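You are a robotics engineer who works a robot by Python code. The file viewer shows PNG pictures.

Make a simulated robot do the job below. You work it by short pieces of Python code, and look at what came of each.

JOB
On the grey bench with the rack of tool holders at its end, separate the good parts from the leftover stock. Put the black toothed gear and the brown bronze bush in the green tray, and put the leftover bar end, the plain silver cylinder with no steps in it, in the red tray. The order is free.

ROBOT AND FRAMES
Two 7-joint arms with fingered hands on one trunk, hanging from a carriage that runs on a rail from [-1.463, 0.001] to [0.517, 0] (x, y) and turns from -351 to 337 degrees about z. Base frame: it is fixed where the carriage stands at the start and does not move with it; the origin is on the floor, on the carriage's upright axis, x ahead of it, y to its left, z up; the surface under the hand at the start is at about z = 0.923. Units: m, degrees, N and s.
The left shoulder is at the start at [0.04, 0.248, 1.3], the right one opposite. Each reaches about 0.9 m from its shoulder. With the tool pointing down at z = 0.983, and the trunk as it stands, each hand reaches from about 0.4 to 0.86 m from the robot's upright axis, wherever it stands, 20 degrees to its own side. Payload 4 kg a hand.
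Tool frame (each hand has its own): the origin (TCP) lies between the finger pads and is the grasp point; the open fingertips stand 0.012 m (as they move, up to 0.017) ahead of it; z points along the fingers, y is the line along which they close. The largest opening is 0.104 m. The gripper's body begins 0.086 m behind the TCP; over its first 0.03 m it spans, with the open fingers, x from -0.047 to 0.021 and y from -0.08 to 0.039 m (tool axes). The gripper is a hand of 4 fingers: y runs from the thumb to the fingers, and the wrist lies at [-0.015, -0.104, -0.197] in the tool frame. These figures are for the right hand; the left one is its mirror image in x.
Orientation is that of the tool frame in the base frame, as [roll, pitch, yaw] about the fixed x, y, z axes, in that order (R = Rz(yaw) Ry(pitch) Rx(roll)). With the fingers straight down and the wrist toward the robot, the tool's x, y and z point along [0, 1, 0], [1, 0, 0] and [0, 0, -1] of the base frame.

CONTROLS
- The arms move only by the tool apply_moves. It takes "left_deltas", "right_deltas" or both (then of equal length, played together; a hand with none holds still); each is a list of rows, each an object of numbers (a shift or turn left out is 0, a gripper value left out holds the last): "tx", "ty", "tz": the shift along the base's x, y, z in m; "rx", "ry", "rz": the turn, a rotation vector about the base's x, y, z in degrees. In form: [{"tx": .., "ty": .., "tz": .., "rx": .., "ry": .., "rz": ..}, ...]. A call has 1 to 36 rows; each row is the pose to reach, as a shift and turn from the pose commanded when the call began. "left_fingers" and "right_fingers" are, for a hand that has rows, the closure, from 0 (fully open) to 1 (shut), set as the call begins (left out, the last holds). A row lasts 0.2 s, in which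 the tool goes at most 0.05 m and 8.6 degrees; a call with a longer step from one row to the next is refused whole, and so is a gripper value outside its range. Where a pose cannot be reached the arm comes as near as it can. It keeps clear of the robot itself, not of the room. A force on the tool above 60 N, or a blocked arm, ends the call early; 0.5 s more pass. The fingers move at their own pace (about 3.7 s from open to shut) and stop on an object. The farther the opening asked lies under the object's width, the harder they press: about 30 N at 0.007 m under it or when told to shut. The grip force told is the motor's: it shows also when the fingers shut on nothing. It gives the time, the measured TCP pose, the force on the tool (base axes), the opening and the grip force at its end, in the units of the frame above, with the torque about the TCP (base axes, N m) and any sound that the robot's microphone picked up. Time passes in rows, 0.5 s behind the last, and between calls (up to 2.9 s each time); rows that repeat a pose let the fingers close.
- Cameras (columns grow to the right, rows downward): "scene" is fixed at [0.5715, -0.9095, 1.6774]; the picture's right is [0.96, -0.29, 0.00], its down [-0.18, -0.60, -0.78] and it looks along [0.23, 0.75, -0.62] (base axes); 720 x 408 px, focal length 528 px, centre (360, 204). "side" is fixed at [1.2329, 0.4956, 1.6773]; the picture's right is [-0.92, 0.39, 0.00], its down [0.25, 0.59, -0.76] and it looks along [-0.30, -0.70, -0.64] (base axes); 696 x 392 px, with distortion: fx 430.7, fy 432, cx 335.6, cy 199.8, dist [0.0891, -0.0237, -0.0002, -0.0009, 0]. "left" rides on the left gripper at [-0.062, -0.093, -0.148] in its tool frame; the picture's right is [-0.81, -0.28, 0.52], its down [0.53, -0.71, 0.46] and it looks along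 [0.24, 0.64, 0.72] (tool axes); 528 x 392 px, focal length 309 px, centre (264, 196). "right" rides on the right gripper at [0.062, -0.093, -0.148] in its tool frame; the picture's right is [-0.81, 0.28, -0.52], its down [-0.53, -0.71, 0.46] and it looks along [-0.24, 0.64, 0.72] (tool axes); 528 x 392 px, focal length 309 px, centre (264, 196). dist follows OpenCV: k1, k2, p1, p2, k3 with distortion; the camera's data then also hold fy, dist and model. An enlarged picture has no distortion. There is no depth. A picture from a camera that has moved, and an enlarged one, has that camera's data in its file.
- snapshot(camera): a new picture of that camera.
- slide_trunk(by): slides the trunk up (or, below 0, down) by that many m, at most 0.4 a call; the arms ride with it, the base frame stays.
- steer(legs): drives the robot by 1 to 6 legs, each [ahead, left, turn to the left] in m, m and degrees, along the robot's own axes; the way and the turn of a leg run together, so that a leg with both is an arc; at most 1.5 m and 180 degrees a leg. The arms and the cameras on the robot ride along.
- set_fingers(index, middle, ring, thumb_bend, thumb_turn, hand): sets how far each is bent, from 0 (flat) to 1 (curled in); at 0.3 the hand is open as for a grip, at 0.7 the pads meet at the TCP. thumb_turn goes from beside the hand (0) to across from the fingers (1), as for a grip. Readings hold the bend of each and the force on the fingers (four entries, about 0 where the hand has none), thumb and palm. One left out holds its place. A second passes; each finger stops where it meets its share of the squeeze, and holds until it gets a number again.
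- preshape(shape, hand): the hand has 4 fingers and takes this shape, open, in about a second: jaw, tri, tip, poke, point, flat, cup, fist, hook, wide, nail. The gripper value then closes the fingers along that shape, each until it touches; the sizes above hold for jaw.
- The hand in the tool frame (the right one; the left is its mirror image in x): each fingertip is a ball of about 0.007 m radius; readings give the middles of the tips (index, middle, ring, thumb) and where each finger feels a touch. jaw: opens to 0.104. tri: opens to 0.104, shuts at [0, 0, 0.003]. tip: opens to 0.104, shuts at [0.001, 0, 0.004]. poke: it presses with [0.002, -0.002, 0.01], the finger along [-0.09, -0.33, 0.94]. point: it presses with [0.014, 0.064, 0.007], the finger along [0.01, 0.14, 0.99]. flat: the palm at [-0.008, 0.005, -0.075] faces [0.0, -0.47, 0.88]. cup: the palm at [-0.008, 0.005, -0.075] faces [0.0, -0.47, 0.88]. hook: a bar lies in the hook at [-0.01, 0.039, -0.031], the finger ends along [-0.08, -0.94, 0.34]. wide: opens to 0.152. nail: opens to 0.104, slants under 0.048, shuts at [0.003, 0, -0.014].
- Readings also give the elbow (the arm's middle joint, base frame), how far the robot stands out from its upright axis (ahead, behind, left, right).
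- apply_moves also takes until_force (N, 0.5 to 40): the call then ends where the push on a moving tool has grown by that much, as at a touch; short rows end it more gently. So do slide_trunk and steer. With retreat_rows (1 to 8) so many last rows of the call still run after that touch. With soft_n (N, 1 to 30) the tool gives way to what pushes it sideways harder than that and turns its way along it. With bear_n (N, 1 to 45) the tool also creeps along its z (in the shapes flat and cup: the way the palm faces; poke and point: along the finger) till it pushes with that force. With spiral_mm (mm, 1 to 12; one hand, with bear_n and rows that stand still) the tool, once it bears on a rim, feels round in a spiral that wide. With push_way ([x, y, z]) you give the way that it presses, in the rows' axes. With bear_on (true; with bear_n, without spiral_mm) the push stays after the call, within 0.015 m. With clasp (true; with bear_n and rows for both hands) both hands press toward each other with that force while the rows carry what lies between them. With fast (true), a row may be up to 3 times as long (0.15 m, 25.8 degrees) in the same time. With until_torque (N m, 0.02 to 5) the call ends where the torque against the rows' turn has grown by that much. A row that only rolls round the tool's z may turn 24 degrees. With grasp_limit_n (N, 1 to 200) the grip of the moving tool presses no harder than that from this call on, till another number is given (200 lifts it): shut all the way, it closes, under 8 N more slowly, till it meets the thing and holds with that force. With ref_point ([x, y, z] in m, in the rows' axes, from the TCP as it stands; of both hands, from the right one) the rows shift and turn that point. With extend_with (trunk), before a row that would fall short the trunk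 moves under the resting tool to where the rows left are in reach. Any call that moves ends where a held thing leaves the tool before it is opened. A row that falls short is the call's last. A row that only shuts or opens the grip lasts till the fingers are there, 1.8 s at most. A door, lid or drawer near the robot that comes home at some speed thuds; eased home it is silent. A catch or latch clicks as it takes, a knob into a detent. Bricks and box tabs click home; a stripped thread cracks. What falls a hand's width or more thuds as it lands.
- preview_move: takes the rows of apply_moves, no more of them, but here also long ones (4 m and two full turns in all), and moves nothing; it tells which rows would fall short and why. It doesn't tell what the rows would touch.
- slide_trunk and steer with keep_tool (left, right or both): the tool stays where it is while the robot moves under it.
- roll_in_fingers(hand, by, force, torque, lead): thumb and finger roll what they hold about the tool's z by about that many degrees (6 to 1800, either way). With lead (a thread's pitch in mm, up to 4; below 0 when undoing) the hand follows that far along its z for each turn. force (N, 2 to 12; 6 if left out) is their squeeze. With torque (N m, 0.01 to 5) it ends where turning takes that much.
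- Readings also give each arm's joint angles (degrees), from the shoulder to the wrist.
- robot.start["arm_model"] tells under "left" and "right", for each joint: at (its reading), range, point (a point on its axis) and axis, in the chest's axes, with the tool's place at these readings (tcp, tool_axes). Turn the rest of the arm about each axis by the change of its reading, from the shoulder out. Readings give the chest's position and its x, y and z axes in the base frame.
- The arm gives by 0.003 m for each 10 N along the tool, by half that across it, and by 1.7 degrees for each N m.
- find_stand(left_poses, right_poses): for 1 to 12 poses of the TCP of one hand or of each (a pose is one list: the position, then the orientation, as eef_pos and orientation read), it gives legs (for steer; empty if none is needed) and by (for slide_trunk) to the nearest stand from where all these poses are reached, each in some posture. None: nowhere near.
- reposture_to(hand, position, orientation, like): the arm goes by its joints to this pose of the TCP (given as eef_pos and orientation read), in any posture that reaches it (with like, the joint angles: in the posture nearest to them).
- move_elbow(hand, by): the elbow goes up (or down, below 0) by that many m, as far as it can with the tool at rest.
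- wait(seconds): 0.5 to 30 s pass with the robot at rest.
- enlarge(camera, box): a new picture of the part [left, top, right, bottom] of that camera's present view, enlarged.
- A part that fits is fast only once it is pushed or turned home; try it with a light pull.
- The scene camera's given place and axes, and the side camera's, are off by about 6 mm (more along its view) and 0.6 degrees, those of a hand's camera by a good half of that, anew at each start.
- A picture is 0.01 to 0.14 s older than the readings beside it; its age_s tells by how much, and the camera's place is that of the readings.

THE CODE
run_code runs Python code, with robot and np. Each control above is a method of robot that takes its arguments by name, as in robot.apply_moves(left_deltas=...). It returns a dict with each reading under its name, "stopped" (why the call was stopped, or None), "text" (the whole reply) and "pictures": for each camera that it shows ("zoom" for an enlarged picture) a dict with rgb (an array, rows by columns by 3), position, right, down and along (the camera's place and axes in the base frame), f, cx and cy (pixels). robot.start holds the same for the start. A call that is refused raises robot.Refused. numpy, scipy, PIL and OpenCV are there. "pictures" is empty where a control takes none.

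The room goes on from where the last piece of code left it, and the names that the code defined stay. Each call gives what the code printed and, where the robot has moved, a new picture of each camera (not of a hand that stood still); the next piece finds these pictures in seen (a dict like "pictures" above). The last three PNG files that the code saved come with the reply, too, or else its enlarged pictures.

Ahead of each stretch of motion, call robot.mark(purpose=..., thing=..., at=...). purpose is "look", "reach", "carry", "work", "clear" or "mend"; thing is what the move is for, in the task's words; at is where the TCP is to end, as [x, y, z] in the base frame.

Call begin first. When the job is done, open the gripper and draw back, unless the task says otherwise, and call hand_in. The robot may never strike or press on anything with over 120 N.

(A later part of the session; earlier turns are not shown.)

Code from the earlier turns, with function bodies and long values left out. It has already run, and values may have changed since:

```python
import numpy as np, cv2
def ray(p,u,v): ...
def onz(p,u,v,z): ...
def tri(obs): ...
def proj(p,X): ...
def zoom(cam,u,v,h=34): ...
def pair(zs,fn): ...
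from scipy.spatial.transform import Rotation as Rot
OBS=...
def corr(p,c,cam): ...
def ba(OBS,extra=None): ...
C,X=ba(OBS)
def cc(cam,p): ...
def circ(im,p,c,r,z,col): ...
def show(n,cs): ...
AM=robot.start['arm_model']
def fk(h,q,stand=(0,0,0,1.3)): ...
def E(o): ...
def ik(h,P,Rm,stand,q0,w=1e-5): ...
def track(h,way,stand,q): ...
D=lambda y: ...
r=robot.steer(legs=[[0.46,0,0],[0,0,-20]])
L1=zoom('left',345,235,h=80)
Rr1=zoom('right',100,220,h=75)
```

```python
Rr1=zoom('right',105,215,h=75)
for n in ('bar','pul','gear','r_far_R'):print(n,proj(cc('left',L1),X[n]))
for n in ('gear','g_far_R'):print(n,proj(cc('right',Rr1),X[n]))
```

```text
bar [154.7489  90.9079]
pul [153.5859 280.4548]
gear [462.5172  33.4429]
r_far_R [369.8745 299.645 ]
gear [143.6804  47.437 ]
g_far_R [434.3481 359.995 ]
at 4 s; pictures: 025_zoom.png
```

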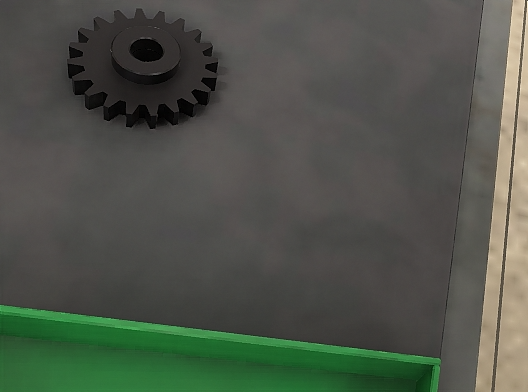

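```python
OBS['bar'].append(('left',L1,155,96));OBS['pul'].append(('left',L1,153.5,286));OBS['gear']+= [('left',L1,464,38.5),('right',Rr1,146,49.5)]
OBS['r_far_R'].append(('left',L1,372,306));OBS['g_far_R'].append(('right',Rr1,440,358))
C,X=ba(OBS)
for k in C:print(k,C[k][:3],np.degrees(C[k][3:]))
for k in X:print(k,X[k])
from scipy.interpolate import CubicSpline
CUR={h:(np.array(r[h+'_eef_pos']),E(r[h+'_orientation'])) for h in ('left','right')}
def rows_to(h,pts,yaw=None,step=.04,hold=0,rnd=.04,n=None):
    p0,R0=CUR[h];P=[p0]+[np.array(p,float) for p in pts];Q=[P[0]]
    for i in range(1,len(P)-1):
        a,b,c=P[i-1],P[i],P[i+1];la,lc=np.linalg.norm(a-b),np.linalg.norm(c-b)
        A=b+(a-b)*min(.5,rnd/la);Cc=b+(c-b)*min(.5,rnd/lc)
        Q+=[(1-t)**2*A+2*t*(1-t)*b+t*t*Cc for t in np.linspace(0,1,10)]
    Q=np.array(Q+[P[-1]]);s=np.r_[0,np.cumsum(np.linalg.norm(np.diff(Q,axis=0),axis=1))]
    R1=R0 if yaw is None else D(yaw);rv=Rot.from_matrix(R1@R0.T).as_rotvec(degrees=True)
    n=n or int(max(2,np.ceil(1.35*s[-1]/step),np.ceil(1.35*np.linalg.norm(rv)/8)));rows=[]
    for i in range(1,n+1):
        t=i/n;t=.4*t+.6*(.5-.5*np.cos(np.pi*t))
        d=np.array([np.interp(t*s[-1],s,Q[:,k]) for k in range(3)])-p0
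        rows.append(dict(zip(('tx','ty','tz','rx','ry','rz'),map(float,np.r_[d,rv*t]))))
    return rows+[rows[-1]]*hold,(P[-1],R1)
def brief(r,hs):
    print('t',r['time_s'],'stopped',r['stopped'],[l for l in r['text'].split('\n') if 'sound' in l.lower() or ':' not in l or 'short' in l])
    for h in hs:
        for k in ('eef_pos','orientation','ft_force','ft_torque','grip_width','gripper_force','finger forces','fingertips','joint angles'):print(' ',h,k,r[h+'_'+k])
def go(h,pts,yaw=None,step=.04,hold=0,fingers=None,rnd=.04,**kw):
    global r
    rows,end=rows_to(h,pts,yaw,step,hold,rnd)
    a={h+'_deltas':rows}
    if fingers is not None:a[h+'_fingers']=fingers
    r=robot.apply_moves(**a,**kw)
    CUR[h]=end if not r['stopped'] else (np.array(r[h+'_eef_pos']),E(r[h+'_orientation']))
    brief(r,[h]);return r
b=X['bar']
rows,_=rows_to('left',[[b[0],b[1],1.07],[b[0],b[1],.972]],60)
print(robot.preview_move(left_deltas=rows)['text'])
```

```text
cost 19.119813291889724
scene [ 0.0011 -0.0016 -0.0057] [-0.0859 -0.2929 -0.5067]
side [-0.0007  0.002   0.0077] [-0.0962 -0.2882  0.0626]
right [-0.0023  0.0004 -0.0086] [-0.0202 -0.1774  0.3526]
left [ 0.0008 -0.0027  0.0054] [-0.2568 -0.0085 -0.1091]
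bush [ 1.2934 -0.0077  0.9552]
bar [ 1.1272 -0.1683  0.9896]
pul [ 1.0617 -0.0815  0.9524]
gear [ 1.0217 -0.3042  0.9481]
r_far_R [ 0.9601 -0.1538  0.9601]
r_near_R [ 0.8045 -0.1196  0.9611]
r_far_L [1.0028 0.0401 0.9597]
r_near_L [0.8471 0.0742 0.9602]
g_far_L [ 0.8607 -0.272   0.9596]
g_near_L [ 0.7025 -0.2717  0.9596]
g_far_R [ 0.8611 -0.4912  0.96  ]
g_near_R [ 0.7031 -0.4907  0.9602]
every row is in reach
left fingertips at the last pose, as now bent (base frame): [[1.174, -0.202, 0.97], [1.183, -0.187, 0.969], [1.193, -0.173, 0.973], [1.076, -0.138, 0.971]]
at 4 s; pictures: scene, side
```

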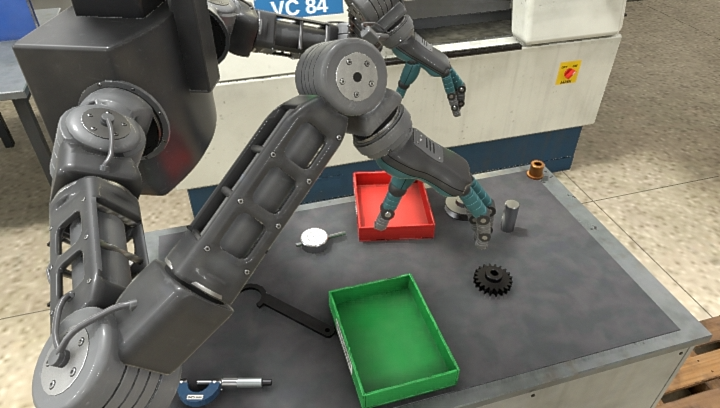

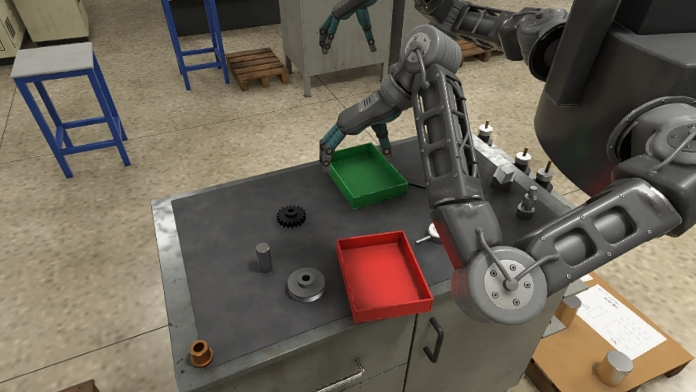

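```python
robot.mark(purpose='reach',thing='leftover bar end',at=[1.127,-.169,.972])
robot.preshape(shape='tri',hand='left')
go('left',[[1.115,-.165,1.10],[1.127,-.169,1.025]],60,fingers=.35)
```

```text
t 7.3 stopped None []
  left eef_pos [1.1269, -0.1687, 1.0264]
  left orientation [-179.8, -0.1, 59.9]
  left ft_force [0.5, -0.2, 0.2]
  left ft_torque [0.02, -0.01, -0.02]
  left grip_width 0.0685
  left gripper_force 0.1
  left finger forces [0.0, 0.0, 0.1, 0.0, 0.0, 0.1]
  left fingertips [[-0.0077, 0.0403, 0.0039], [0.009, 0.0401, 0.0045], [0.0248, -0.0067, -0.0557], [-0.0001, -0.0404, 0.0037]]
  left joint angles [63.9, 21.9, -61.9, 76.8, 39.6, -70.6, 38.6]
at 7 s; pictures: scene, left, side
```

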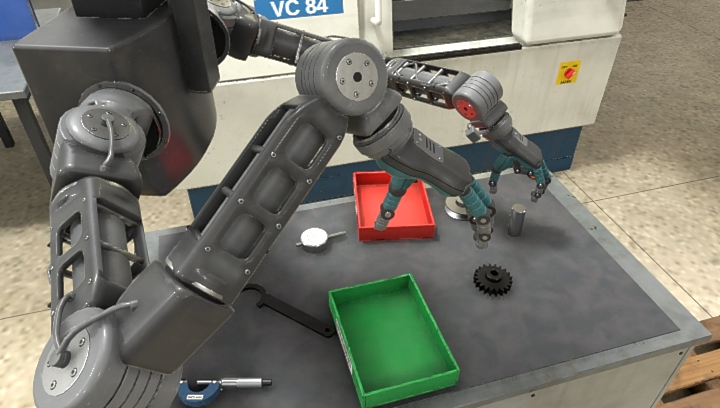

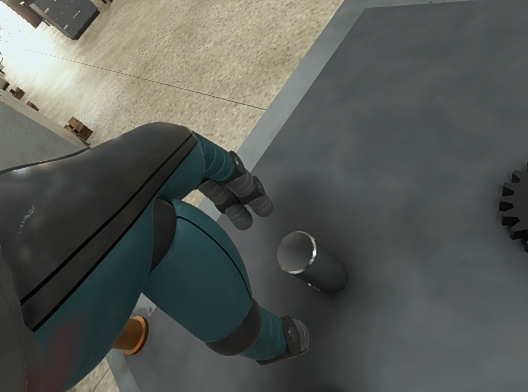

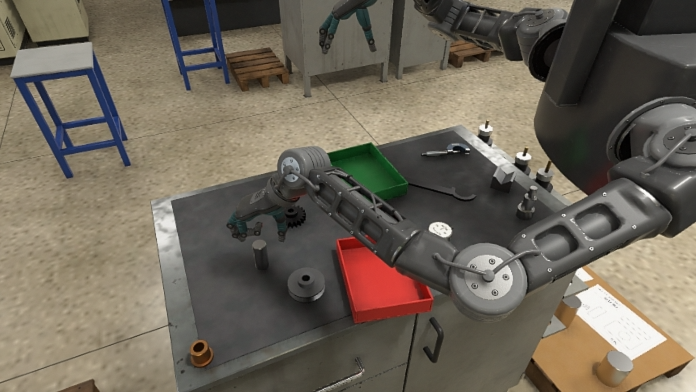

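```python
B0=zoom('scene',510,216);B1=zoom('side',264,258,h=33);L2=zoom('left',300,260,h=60)
pair([B0,B1],'bar.png');pair([L2],'h.png')
print(proj(cc('left',L2),X['bar']))
print(r['text'])
```

```text
[232.158  256.8305]
time_s: 7.3
left_eef_pos: [1.1269, -0.1687, 1.0264]
left_orientation: [-179.8, -0.1, 59.9]
left_ft_force: [0.5, -0.2, 0.2]
left_ft_torque: [0.02, -0.01, -0.02]
left_grip_width: 0.0685
left_gripper_force: 0.1
left_shape: tri
left_bend: [0.44, 0.44, 0.95, 0.44, 0.99]
left_finger forces: [0.0, 0.0, 0.1, 0.0, 0.0, 0.1]
left_fingertips: [[-0.0077, 0.0403, 0.0039], [0.009, 0.0401, 0.0045], [0.0248, -0.0067, -0.0557], [-0.0001, -0.0404, 0.0037]]
left_joint angles: [63.9, 21.9, -61.9, 76.8, 39.6, -70.6, 38.6]
left_elbow: [0.8818, 0.2064, 1.1765]
right_eef_pos: [0.7931, -0.4688, 1.2648]
right_orientation: [180.0, -0.1, 69.4]
right_ft_force: [0.3, 0.5, 0.5]
right_ft_torque: [-0.01, -0.01, 0.02]
right_grip_width: 0.1034
right_gripper_force: 0.0
right_shape: jaw
right_bend: [0.3, 0.3, 0.3, 0.3, 0.97]
right_finger forces: [0.0, 0.0, 0.0, 0.0, 0.1, 0.0]
right_fingertips: [[0.0064, 0.0584, 0.0032], [-0.0112, 0.0594, 0.0037], [-0.0285, 0.0597, -0.0005], [0.0001, -0.0592, 0.0014]]
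right_joint angles: [61.5, 66.6, -28.6, 121.7, -109.2, 99.2, -139.4]
right_elbow: [0.4337, -0.57, 1.2551]
left joints allow a turn about the tool's z of: [80.0, -90.0]
trunk travel left (down, up): [-0.422, 0.341]
robot x, y, heading: [0.4548, -0.0008, -20.7]
stands out: [0.759, 0.094, 0.427, 0.622]
chest position: [0.4569, -0.0007, 1.299]
chest axes: [[0.9356, -0.3531, -0.0001], [0.3531, 0.9356, 0.0], [0.0001, 0.0, 1.0]]
at 7 s; pictures: bar.png, h.png
```

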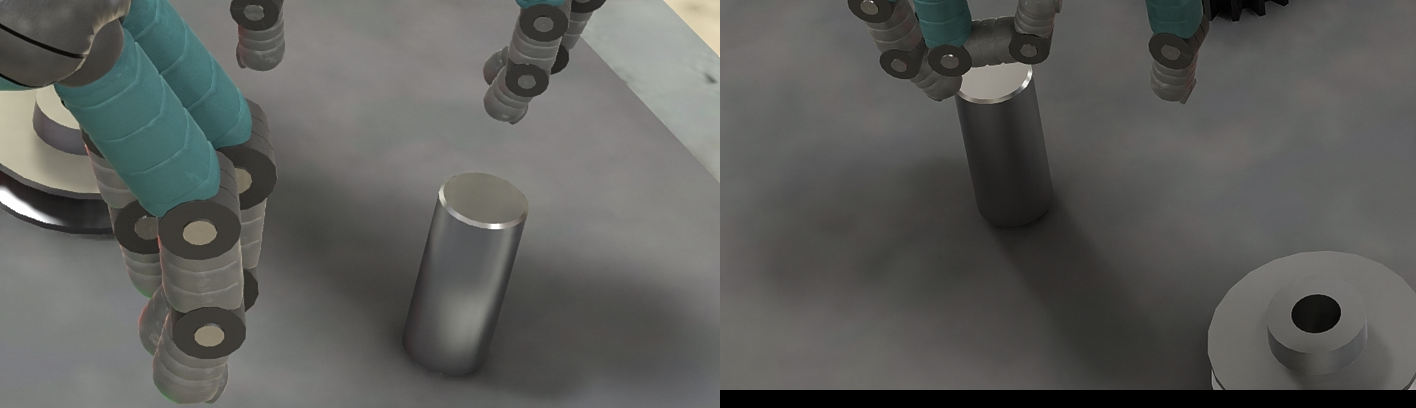

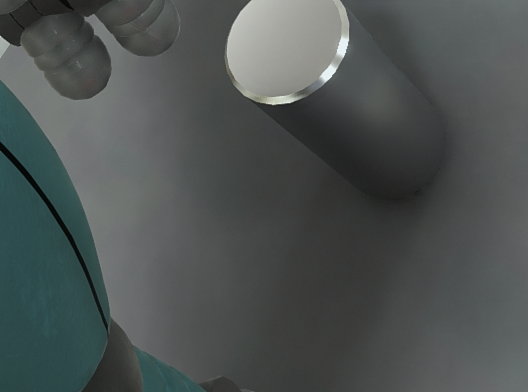

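```python
L2=zoom('left',305,258,h=45)
p=onz(cc('scene',B0),483,198.5,X['bar'][2]);print(p,proj(cc('left',L2),p))
im=L2['rgb'].copy();circ(im,cc('left',L2),p,.0135,p[2],(0,255,255));circ(im,cc('left',L2),p,.015,.921,(0,255,255));pair([L2,{'rgb':im}],'h.png')
```

```text
[ 1.1446 -0.2122  0.9896] [274.1066   1.4504]
at 7 s; pictures: h.png
```

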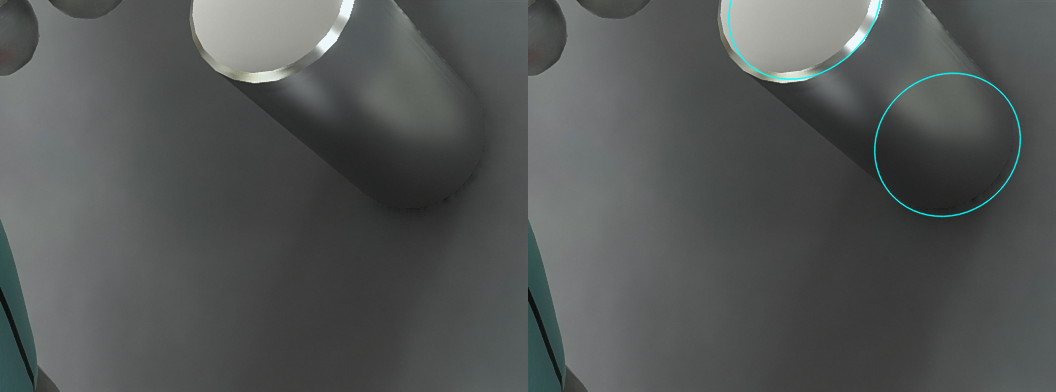

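```python
s0=robot.snapshot(camera='scene');s1=robot.snapshot(camera='left');print(s0.get('time_s'))
pair([s0['pictures']['scene'],s1['pictures']['left']],'s.png')
L2=zoom('left',315,222,h=45);B0=zoom('scene',510,216);pair([B0,L2],'h.png')
```

```text
None
at 7 s; pictures: s.png, h.png
```

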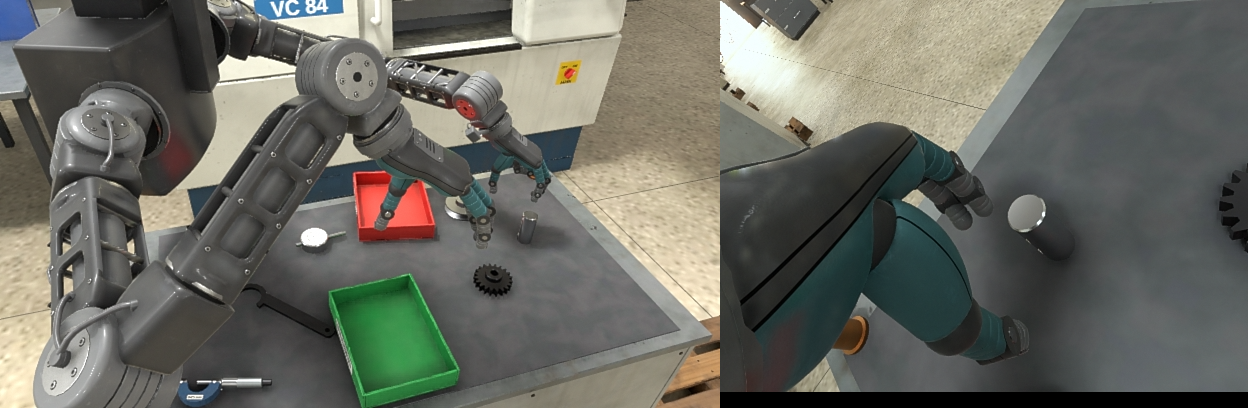

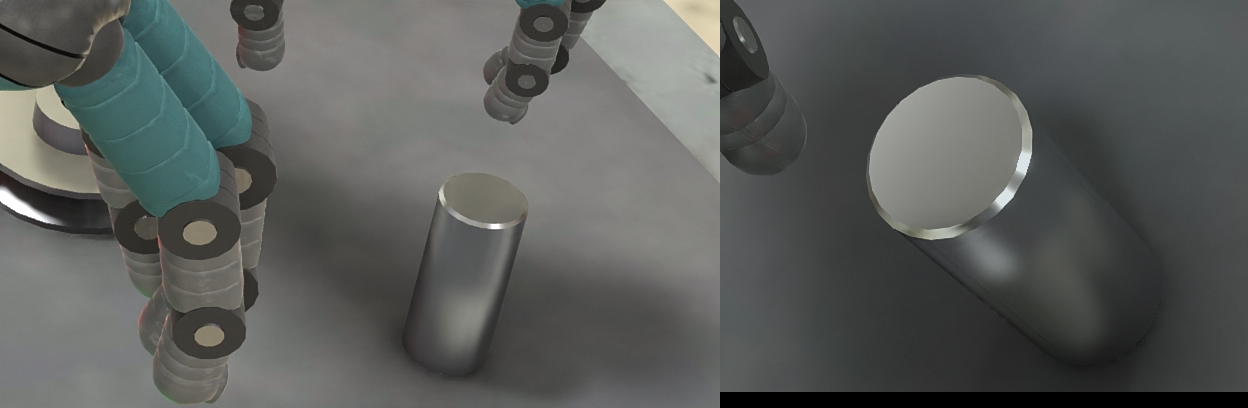

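```python
OBS['bar2']=[('scene',B0,483,198.5),('left',L2,227,153)]
ex=lambda X:[(X['bar2'][2]-X['bar'][2])/.0003]
C,X=ba(OBS,ex)
for k in C:print(k,C[k][:3],np.degrees(C[k][3:]))
for k in ('bar2','bush','gear'):print(k,X[k])
print('raw left',onz(L2,227,153,.9895),onz(L2,227,153,.993))
def tips(h):
    return np.array(r[h+'_fingertips'])@E(r[h+'_orientation']).T+np.array(r[h+'_eef_pos'])
def ovtips(h,cam,p):
    im=p['rgb'].copy()
    for q,col in ((p,(255,255,0)),(cc(cam,p),(0,255,255))):
        for t in tips(h):
            u=proj(q,t);rad=.007*q['f']/((t-q['position'])@q['along'])
            cv2.circle(im,tuple(np.round(u*16).astype(int)),int(rad*16),col,1,cv2.LINE_AA,4)
    return {'rgb':im}
L3=zoom('left',280,275,h=95)
pair([ovtips('left','left',L3)],'h.png');pair([ovtips('left','scene',B0),ovtips('left','side',B1)],'s.png')
```

```text
cost 19.67830068026543
scene [ 0.0007 -0.0019 -0.0063] [-0.0909 -0.2587 -0.5156]
side [-0.0008  0.0013  0.0078] [-0.1071 -0.2942  0.1072]
right [-0.002   0.0003 -0.0086] [-0.016  -0.1533  0.367 ]
left [ 0.0013 -0.0024  0.0057] [-0.173  -0.0364 -0.1189]
bar2 [ 1.145  -0.2128  0.9902]
bush [ 1.2936 -0.0083  0.9559]
gear [ 1.0218 -0.3046  0.9486]
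raw left [ 1.1445 -0.2108  0.9895] [ 1.142  -0.2102  0.993 ]
at 7 s; pictures: h.png, s.png
```

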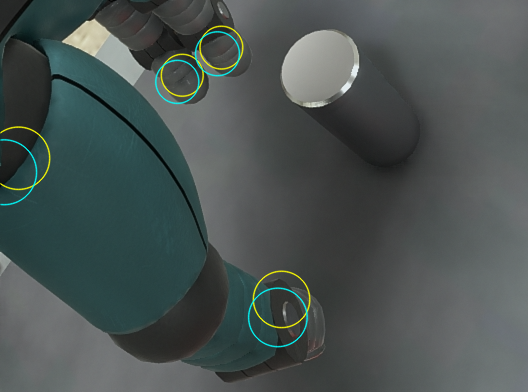

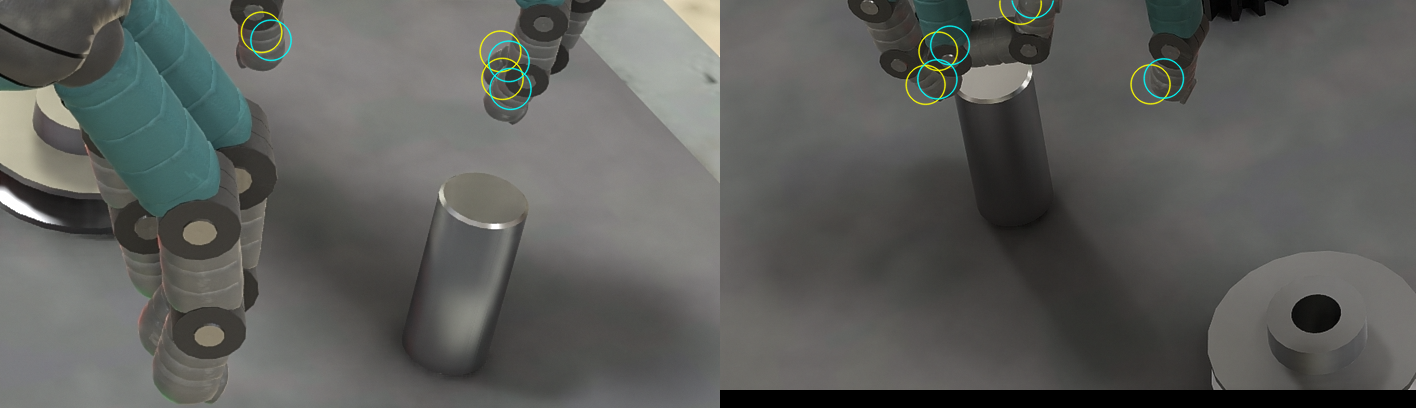

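```python
robot.mark(purpose='reach',thing='leftover bar end',at=[1.145,-.2125,.972])
go('left',[[1.145,-.2125,1.02],[1.145,-.2125,.972]],60,step=.025,rnd=.018)
L3=zoom('left',280,275,h=95)
im=ovtips('left','left',L3)['rgb'];circ(im,cc('left',L3),X['bar2'],.0135,X['bar2'][2],(255,0,255))
pair([{'rgb':im},zoom('scene',520,216)],'h.png')
```

```text
t 8.9 stopped None []
  left eef_pos [1.1441, -0.2127, 0.9725]
  left orientation [-179.9, -0.1, 59.9]
  left ft_force [-0.4, 0.4, 0.1]
  left ft_torque [0.0, -0.02, -0.01]
  left grip_width 0.0685
  left gripper_force 0.1
  left finger forces [0.0, 0.1, 0.0, 0.0, 0.1, 0.1]
  left fingertips [[-0.0077, 0.0403, 0.0039], [0.009, 0.0401, 0.0045], [0.0248, -0.0067, -0.0557], [-0.0001, -0.0404, 0.0037]]
  left joint angles [63.5, 11.8, -63.4, 59.8, 36.5, -62.0, 36.0]
at 9 s; pictures: scene, left, side, h.png
```

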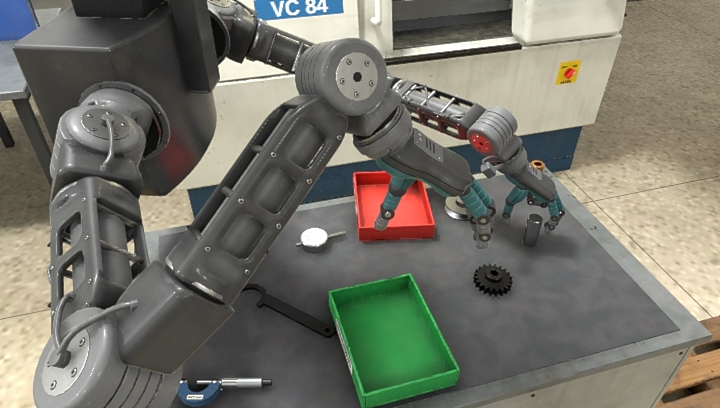

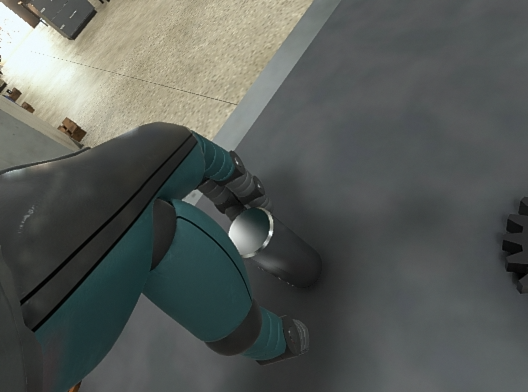

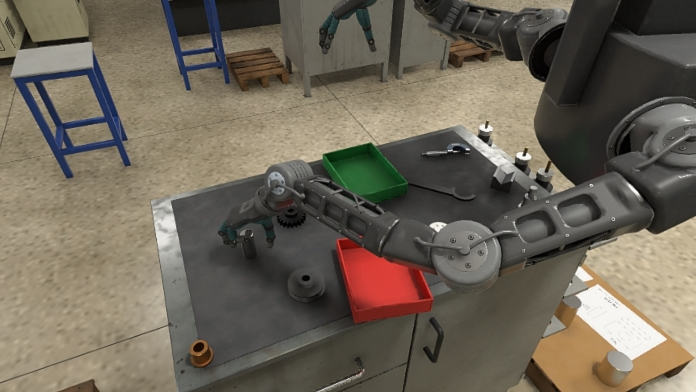

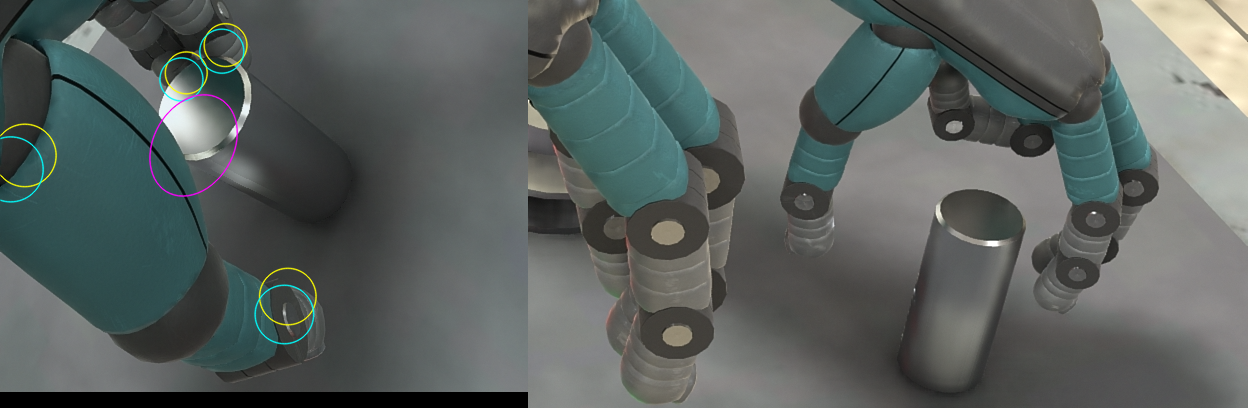

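```python
L4=zoom('left',275,245,h=48);B0b=zoom('scene',510,216);B1b=zoom('side',254,245,h=33)
p=onz(cc('scene',B0b),512,216,X['bar2'][2]);print(p,p-X['bar2'],p-X['bar'])
im=L4['rgb'].copy();circ(im,cc('left',L4),p,.0135,p[2],(0,255,255));circ(im,cc('left',L4),p,.015,.921,(0,255,255))
pair([B0b,{'rgb':im}],'h.png');pair([B1b],'s.png')
```

```text
[ 1.1494 -0.2237  0.9902] [ 0.0044 -0.011   0.    ] [ 0.0221 -0.0549  0.    ]
at 9 s; pictures: h.png, s.png
```

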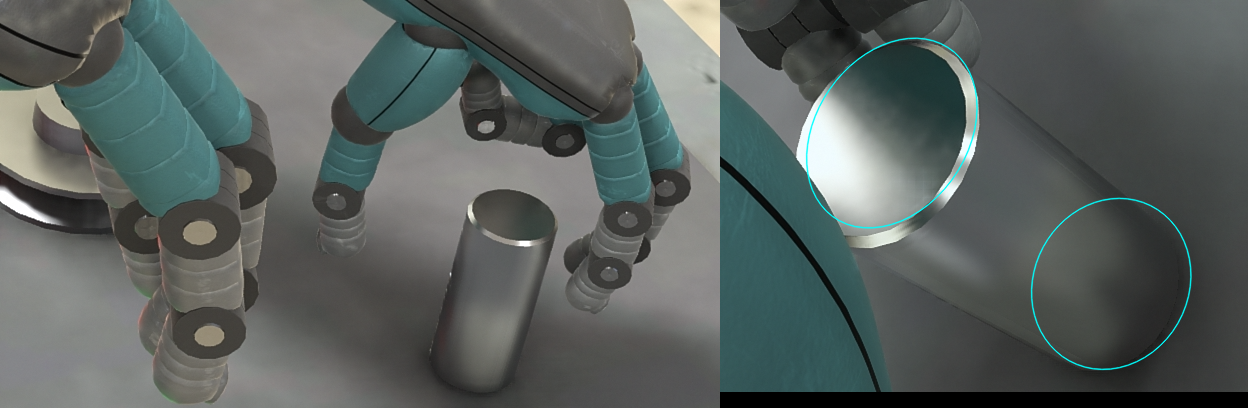

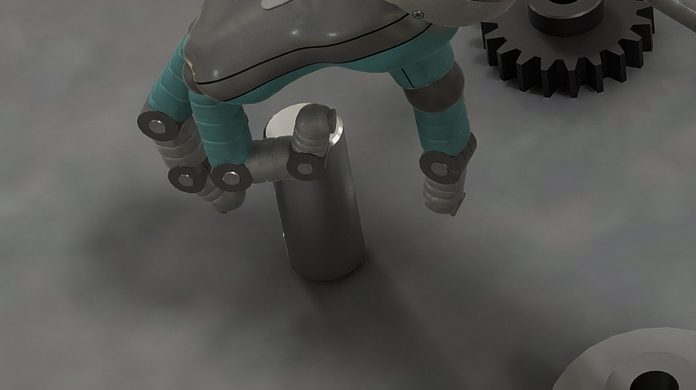

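```python
robot.mark(purpose='reach',thing='leftover bar end',at=[1.150,-.2232,.971])
go('left',[[1.150,-.2232,.971]],60,hold=7,fingers=1)
print([l for l in r['text'].split('\n') if 'touch' in l])
pair([zoom('scene',525,222),zoom('side',254,245,h=33)],'h.png')
```

```text
t 11.4 stopped None []
  left eef_pos [1.1502, -0.2221, 0.9727]
  left orientation [-179.9, -0.1, 59.9]
  left ft_force [-0.2, 0.1, -0.2]
  left ft_torque [-0.03, -0.01, -0.01]
  left grip_width 0.0208
  left gripper_force 20.9
  left finger forces [10.0, 7.9, 0.0, 0.0, 19.7, 0.0]
  left fingertips [[-0.0098, 0.0159, 0.0036], [0.0095, 0.0186, 0.0027], [0.0243, -0.0065, -0.0591], [0.0, -0.0188, 0.0027]]
  left joint angles [64.4, 9.2, -63.4, 55.5, 36.7, -60.8, 34.9]
['left_touch: [[-0.007, 0.0129, 0.0046], [0.0083, 0.0142, 0.0034], -, [-0.0002, -0.0139, 0.0026]]']
at 11 s; pictures: scene, left, side, h.png
```

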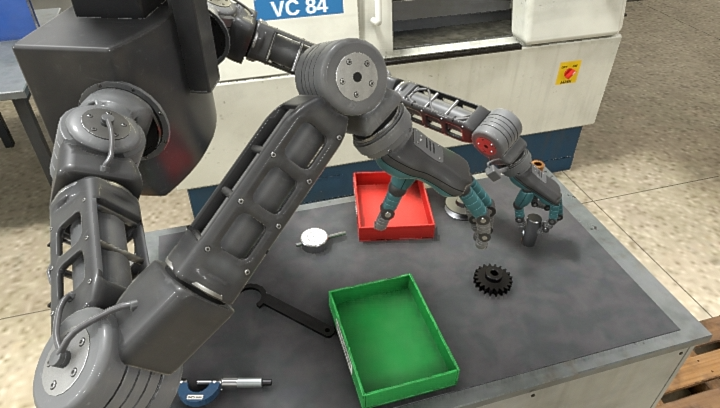

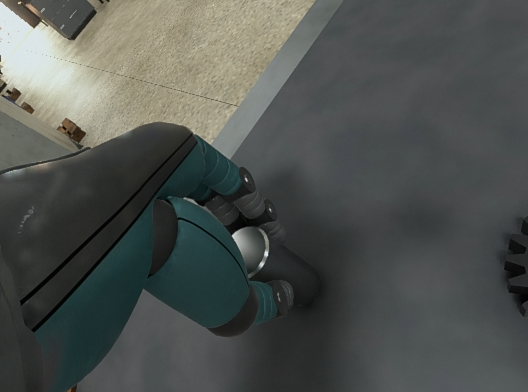

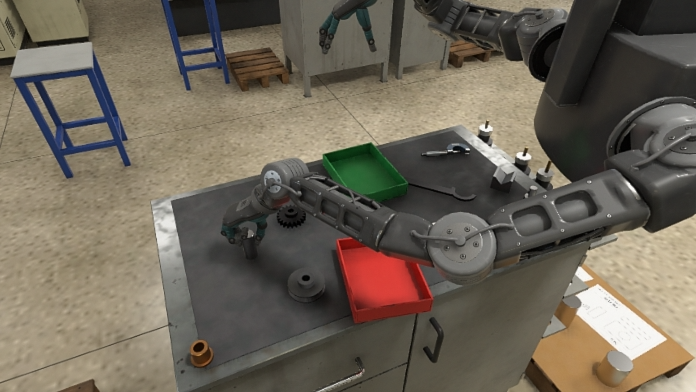

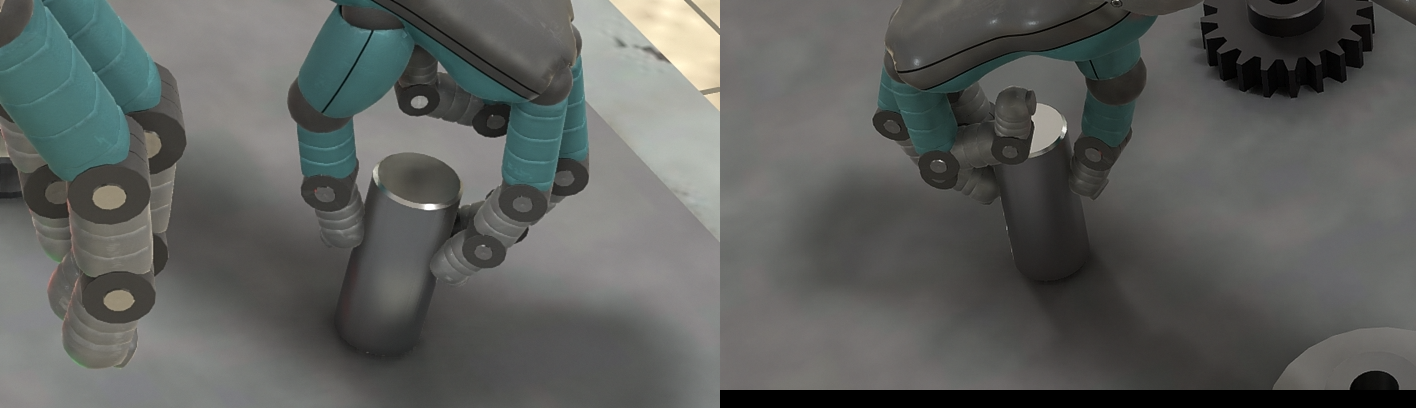

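```python
robot.mark(purpose='carry',thing='leftover bar end',at=[.905,-.055,.976])
pts=[[1.150,-.2232,1.06],[.905,-.055,1.06],[.905,-.055,.992]]
pv=robot.preview_move(left_deltas=rows_to('left',pts,55)[0])['text'];print(pv)
if 'every row is in reach' in pv:
    go('left',pts,55,step=.035)
    pair([zoom('left',275,265,h=90),zoom('side',384,262,h=56)],'h.png')
```

```text
every row is in reach
left fingertips at the last pose, as now bent (base frame): [[0.912, -0.071, 0.989], [0.924, -0.057, 0.99], [0.913, -0.029, 1.052], [0.889, -0.043, 0.99]]
t 15.5 stopped None []
  left eef_pos [0.9053, -0.0528, 0.9951]
  left orientation [179.9, 0.0, 55.0]
  left ft_force [-0.1, 0.9, -4.2]
  left ft_torque [0.02, 0.01, -0.01]
  left grip_width 0.0185
  left gripper_force 30.4
  left finger forces [11.5, 16.0, 0.1, 0.0, 24.9, 0.1]
  left fingertips [[-0.0102, 0.0125, 0.0031], [0.0095, 0.0186, 0.0027], [0.025, -0.0037, -0.0659], [-0.0039, -0.0176, 0.0017]]
  left joint angles [44.4, 49.0, -63.9, 131.6, 30.1, -80.5, 58.7]
at 15 s; pictures: scene, left, side, h.png
```

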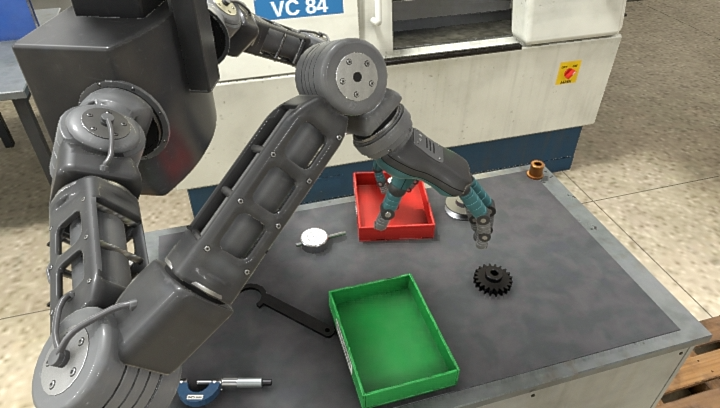

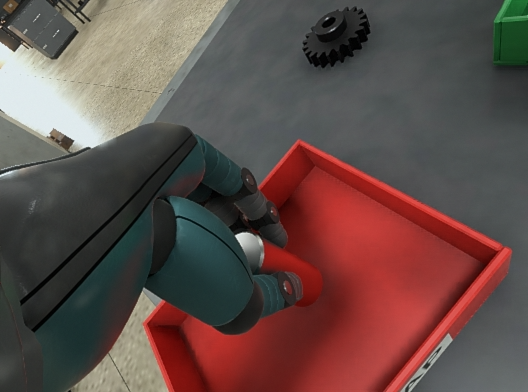

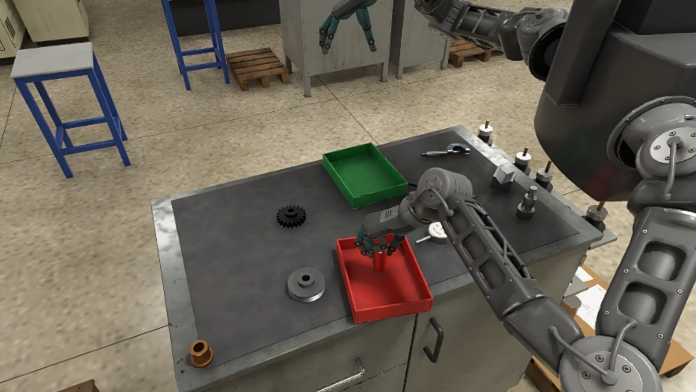

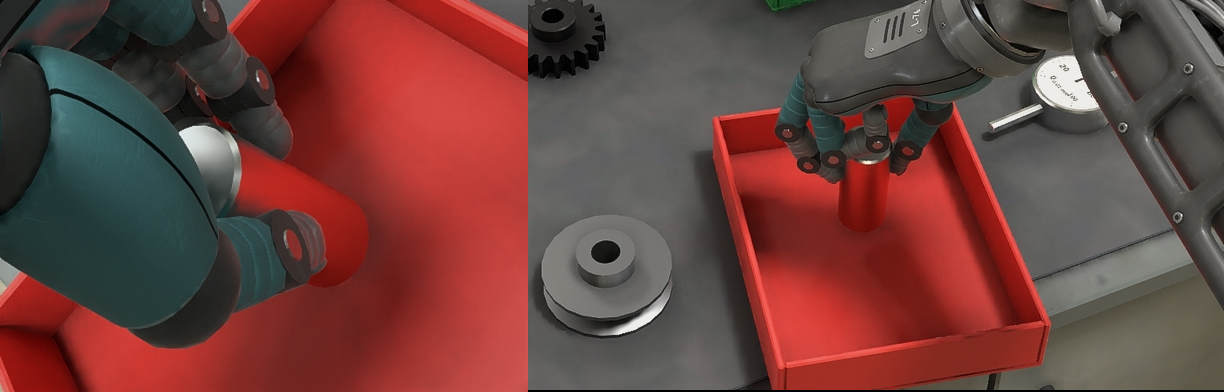

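```python
go('left',[[.905,-.055,.966]],55,step=.004,until_force=3.5)
```

```text
t 17.4 stopped stopped in row 7 (left hand): the force on the tool changed by as much as was asked; the commanded pose now lies on the row's line, as far along as the tool got []
  left eef_pos [0.9048, -0.0532, 0.9761]
  left orientation [179.9, 0.0, 55.0]
  left ft_force [0.0, 0.1, -3.7]
  left ft_torque [-0.04, 0.0, -0.03]
  left grip_width 0.0185
  left gripper_force 30.5
  left finger forces [12.2, 18.4, 0.0, 0.0, 24.3, 0.1]
  left fingertips [[-0.0101, 0.0098, 0.0015], [0.0111, 0.0192, 0.003], [0.025, -0.0037, -0.0659], [-0.0003, -0.0172, 0.0019]]
  left joint angles [42.7, 48.8, -64.9, 130.3, 27.8, -78.7, 58.9]
at 17 s; pictures: scene, left, side
```

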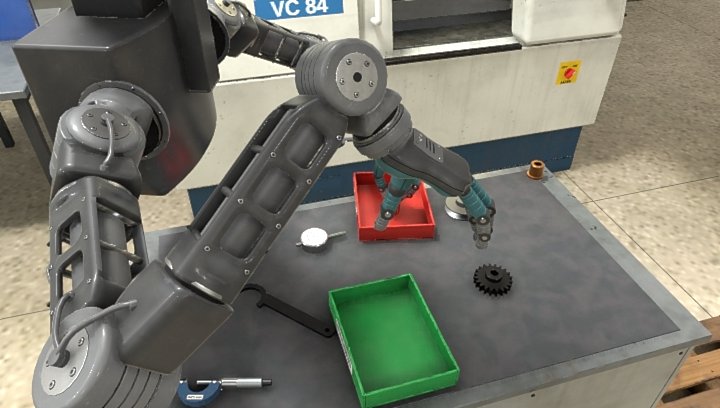

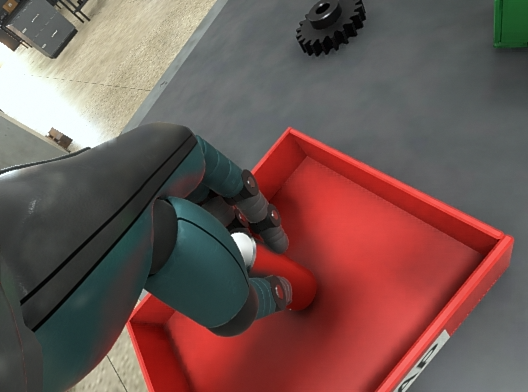

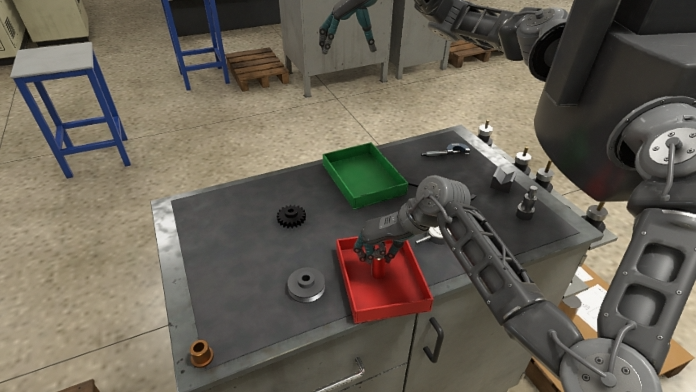

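```python
print([l for l in r['text'].split('\n') if 'touch' in l])
L5=zoom('left',275,270,h=55);S5=zoom('side',381,260,h=33);C5=zoom('scene',394,200)
pair([L5,S5],'h.png');pair([C5],'s.png')
```

```text
['left_touch: [[-0.0064, 0.0083, 0.0021], [0.0103, 0.0155, 0.003], -, [0.0011, -0.0126, 0.0025]]']
at 17 s; pictures: h.png, s.png
```

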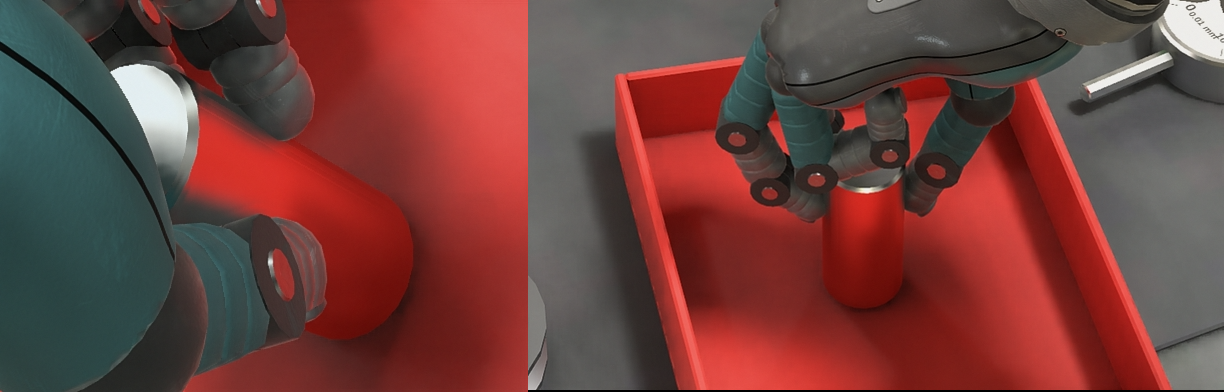

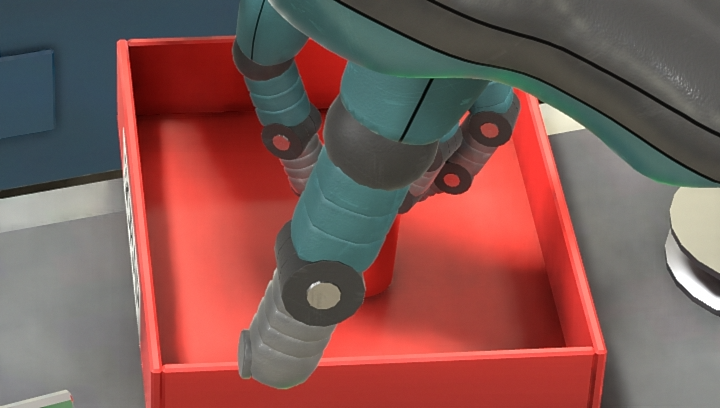

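```python
Rt=E(r['left_orientation']);P=np.array(r['left_eef_pos'])
c=P+Rt@np.array([.0065,.0015,0]);print(c)
zs=[]
for cam,p in (('left',L5),('side',S5),('scene',C5)):
    im=p['rgb'].copy()
    for z in (.9235,.9925):circ(im,cc(cam,p),c,.015,z,(0,255,255))
    zs.append({'rgb':im})
pair(zs[:2],'h.png');pair(zs[2:],'s.png')
```

```text
[ 0.9098 -0.0487  0.9761]
at 17 s; pictures: h.png, s.png
```

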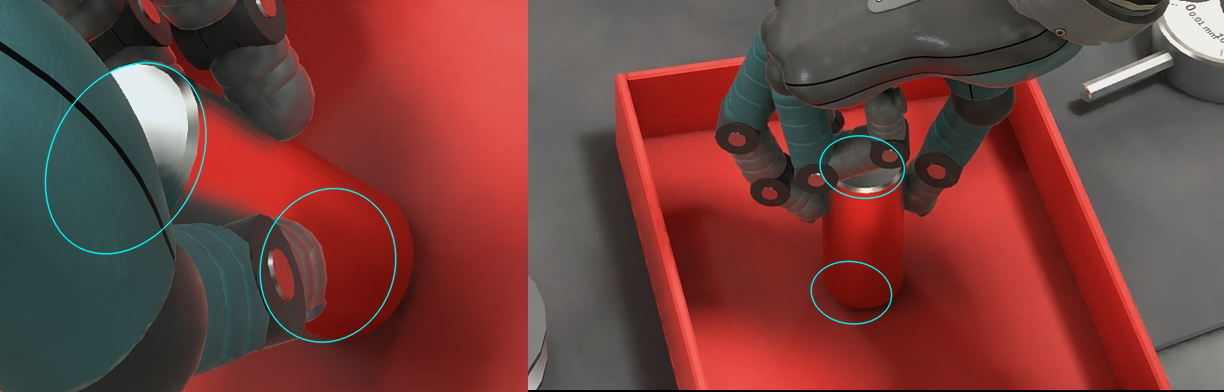

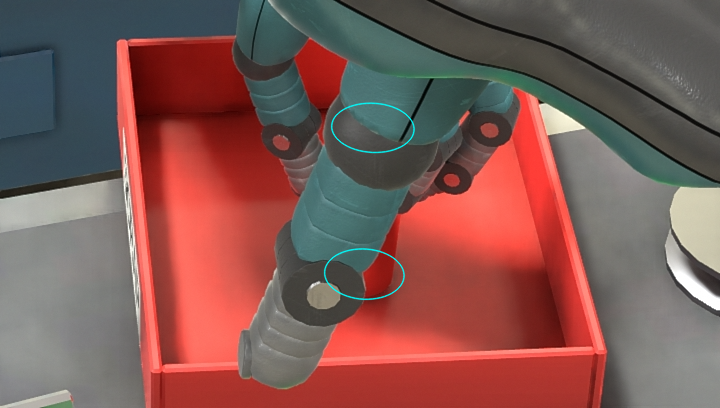

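```python
robot.mark(purpose='clear',thing='leftover bar end',at=[.905,-.055,1.035])
rows=[{'tz':-.002}]*7+[{'tz':z} for z in (.006,.022,.042,.059)]
r=robot.apply_moves(left_deltas=rows,left_fingers=.35);brief(r,['left'])
CUR['left']=(np.array([.905,-.055,1.035]),D(55))
pair([zoom('side',384,262,h=56),zoom('scene',536,170)],'h.png');pair([zoom('scene',492,279),zoom('side',291,215,h=33)],'s.png')
```

```text
t 20.2 stopped None []
  left eef_pos [0.9058, -0.0543, 1.0354]
  left orientation [179.9, 0.0, 55.0]
  left ft_force [0.1, -0.4, -0.1]
  left ft_torque [0.04, -0.01, -0.02]
  left grip_width 0.067
  left gripper_force 0.1
  left finger forces [0.0, 0.0, 0.0, 0.0, 0.0, 0.0]
  left fingertips [[-0.0089, 0.0409, 0.0042], [0.0091, 0.0412, 0.0039], [0.0252, -0.0071, -0.0562], [-0.0005, -0.0419, 0.0033]]
  left joint angles [47.4, 48.2, -60.0, 133.5, 35.4, -85.5, 57.6]
at 20 s; pictures: scene, left, side, h.png, s.png
```

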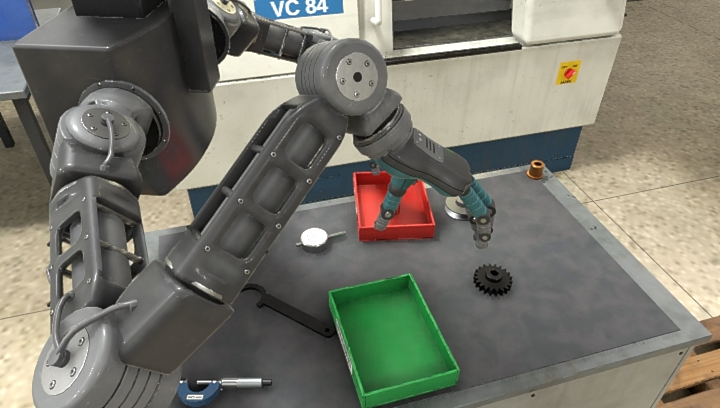

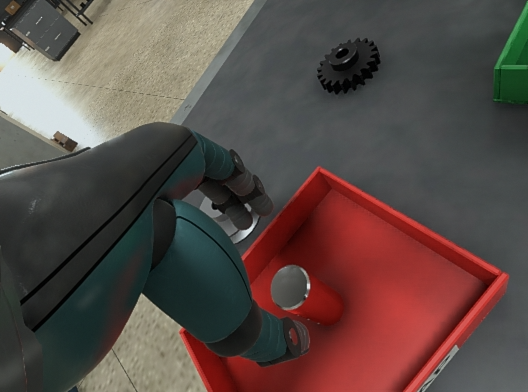

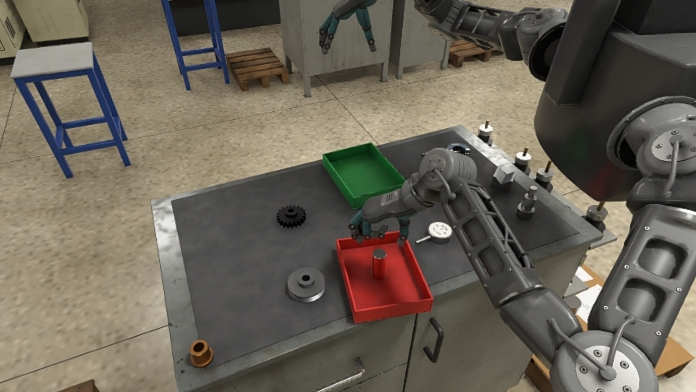

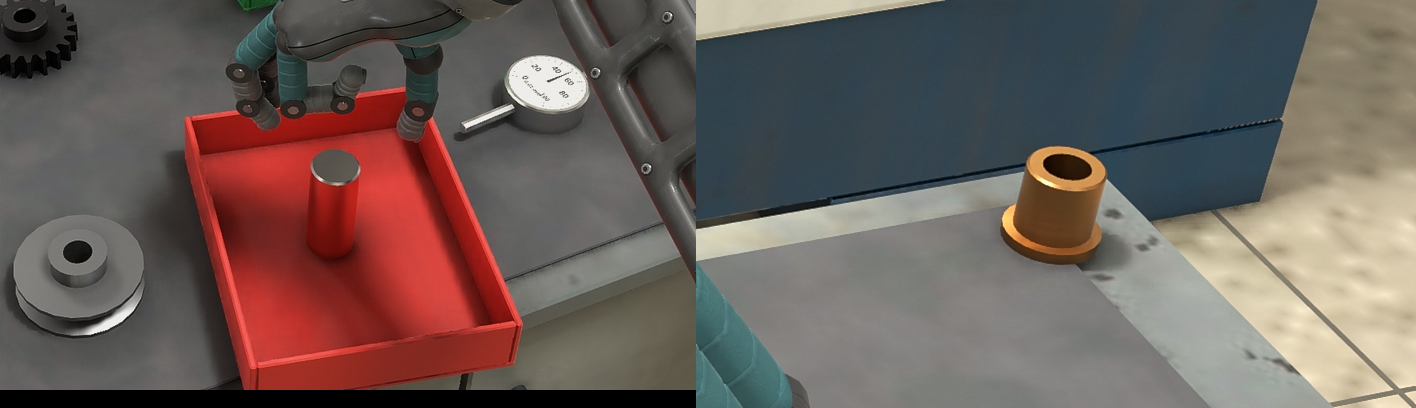

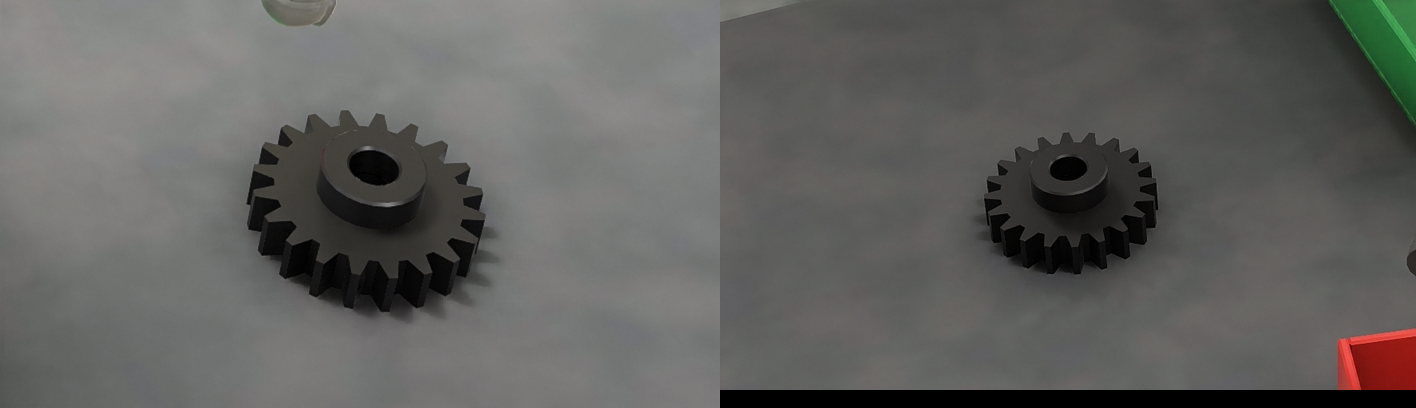

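```python
robot.mark(purpose='reach',thing='black toothed gear',at=[1.024,-.299,.937])
CUR['right']=(np.array(r['right_eef_pos']),E(r['right_orientation']))
pts=[[1.015,-.305,1.05],[1.024,-.299,.985]]
pv=robot.preview_move(right_deltas=rows_to('right',pts+[[1.024,-.299,.937]],75)[0])['text'];print(pv)
if 'every row is in reach' in pv:
    go('right',pts,75)
    R2=zoom('right',235,275,h=105)
    im=ovtips('right','right',R2)['rgb'];g=X['gear']
    for rad,z in ((.016,g[2]-.001),(.037,g[2]-.012)):circ(im,cc('right',R2),g,rad,z,(255,0,255))
    pair([{'rgb':im},zoom('side',291,205,h=33)],'h.png')
```

```text
every row is in reach
right fingertips at the last pose, as now bent (base frame): [[1.081, -0.309, 0.934], [1.078, -0.325, 0.933], [1.073, -0.342, 0.937], [0.967, -0.284, 0.935]]
t 23.5 stopped None []
  right eef_pos [1.024, -0.3005, 0.9845]
  right orientation [-179.9, 0.3, 74.8]
  right ft_force [-0.1, 0.7, 0.2]
  right ft_torque [0.0, 0.0, 0.0]
  right grip_width 0.1034
  right gripper_force 0.2
  right finger forces [0.0, 0.1, 0.0, 0.1, 0.0, 0.0]
  right fingertips [[0.0064, 0.0584, 0.0032], [-0.0112, 0.0594, 0.0037], [-0.0285, 0.0597, -0.0005], [0.0001, -0.0592, 0.0014]]
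  right joint angles [55.3, 25.4, -60.9, 88.3, -148.8, 74.4, -132.3]
at 24 s; pictures: scene, right, side, h.png
```

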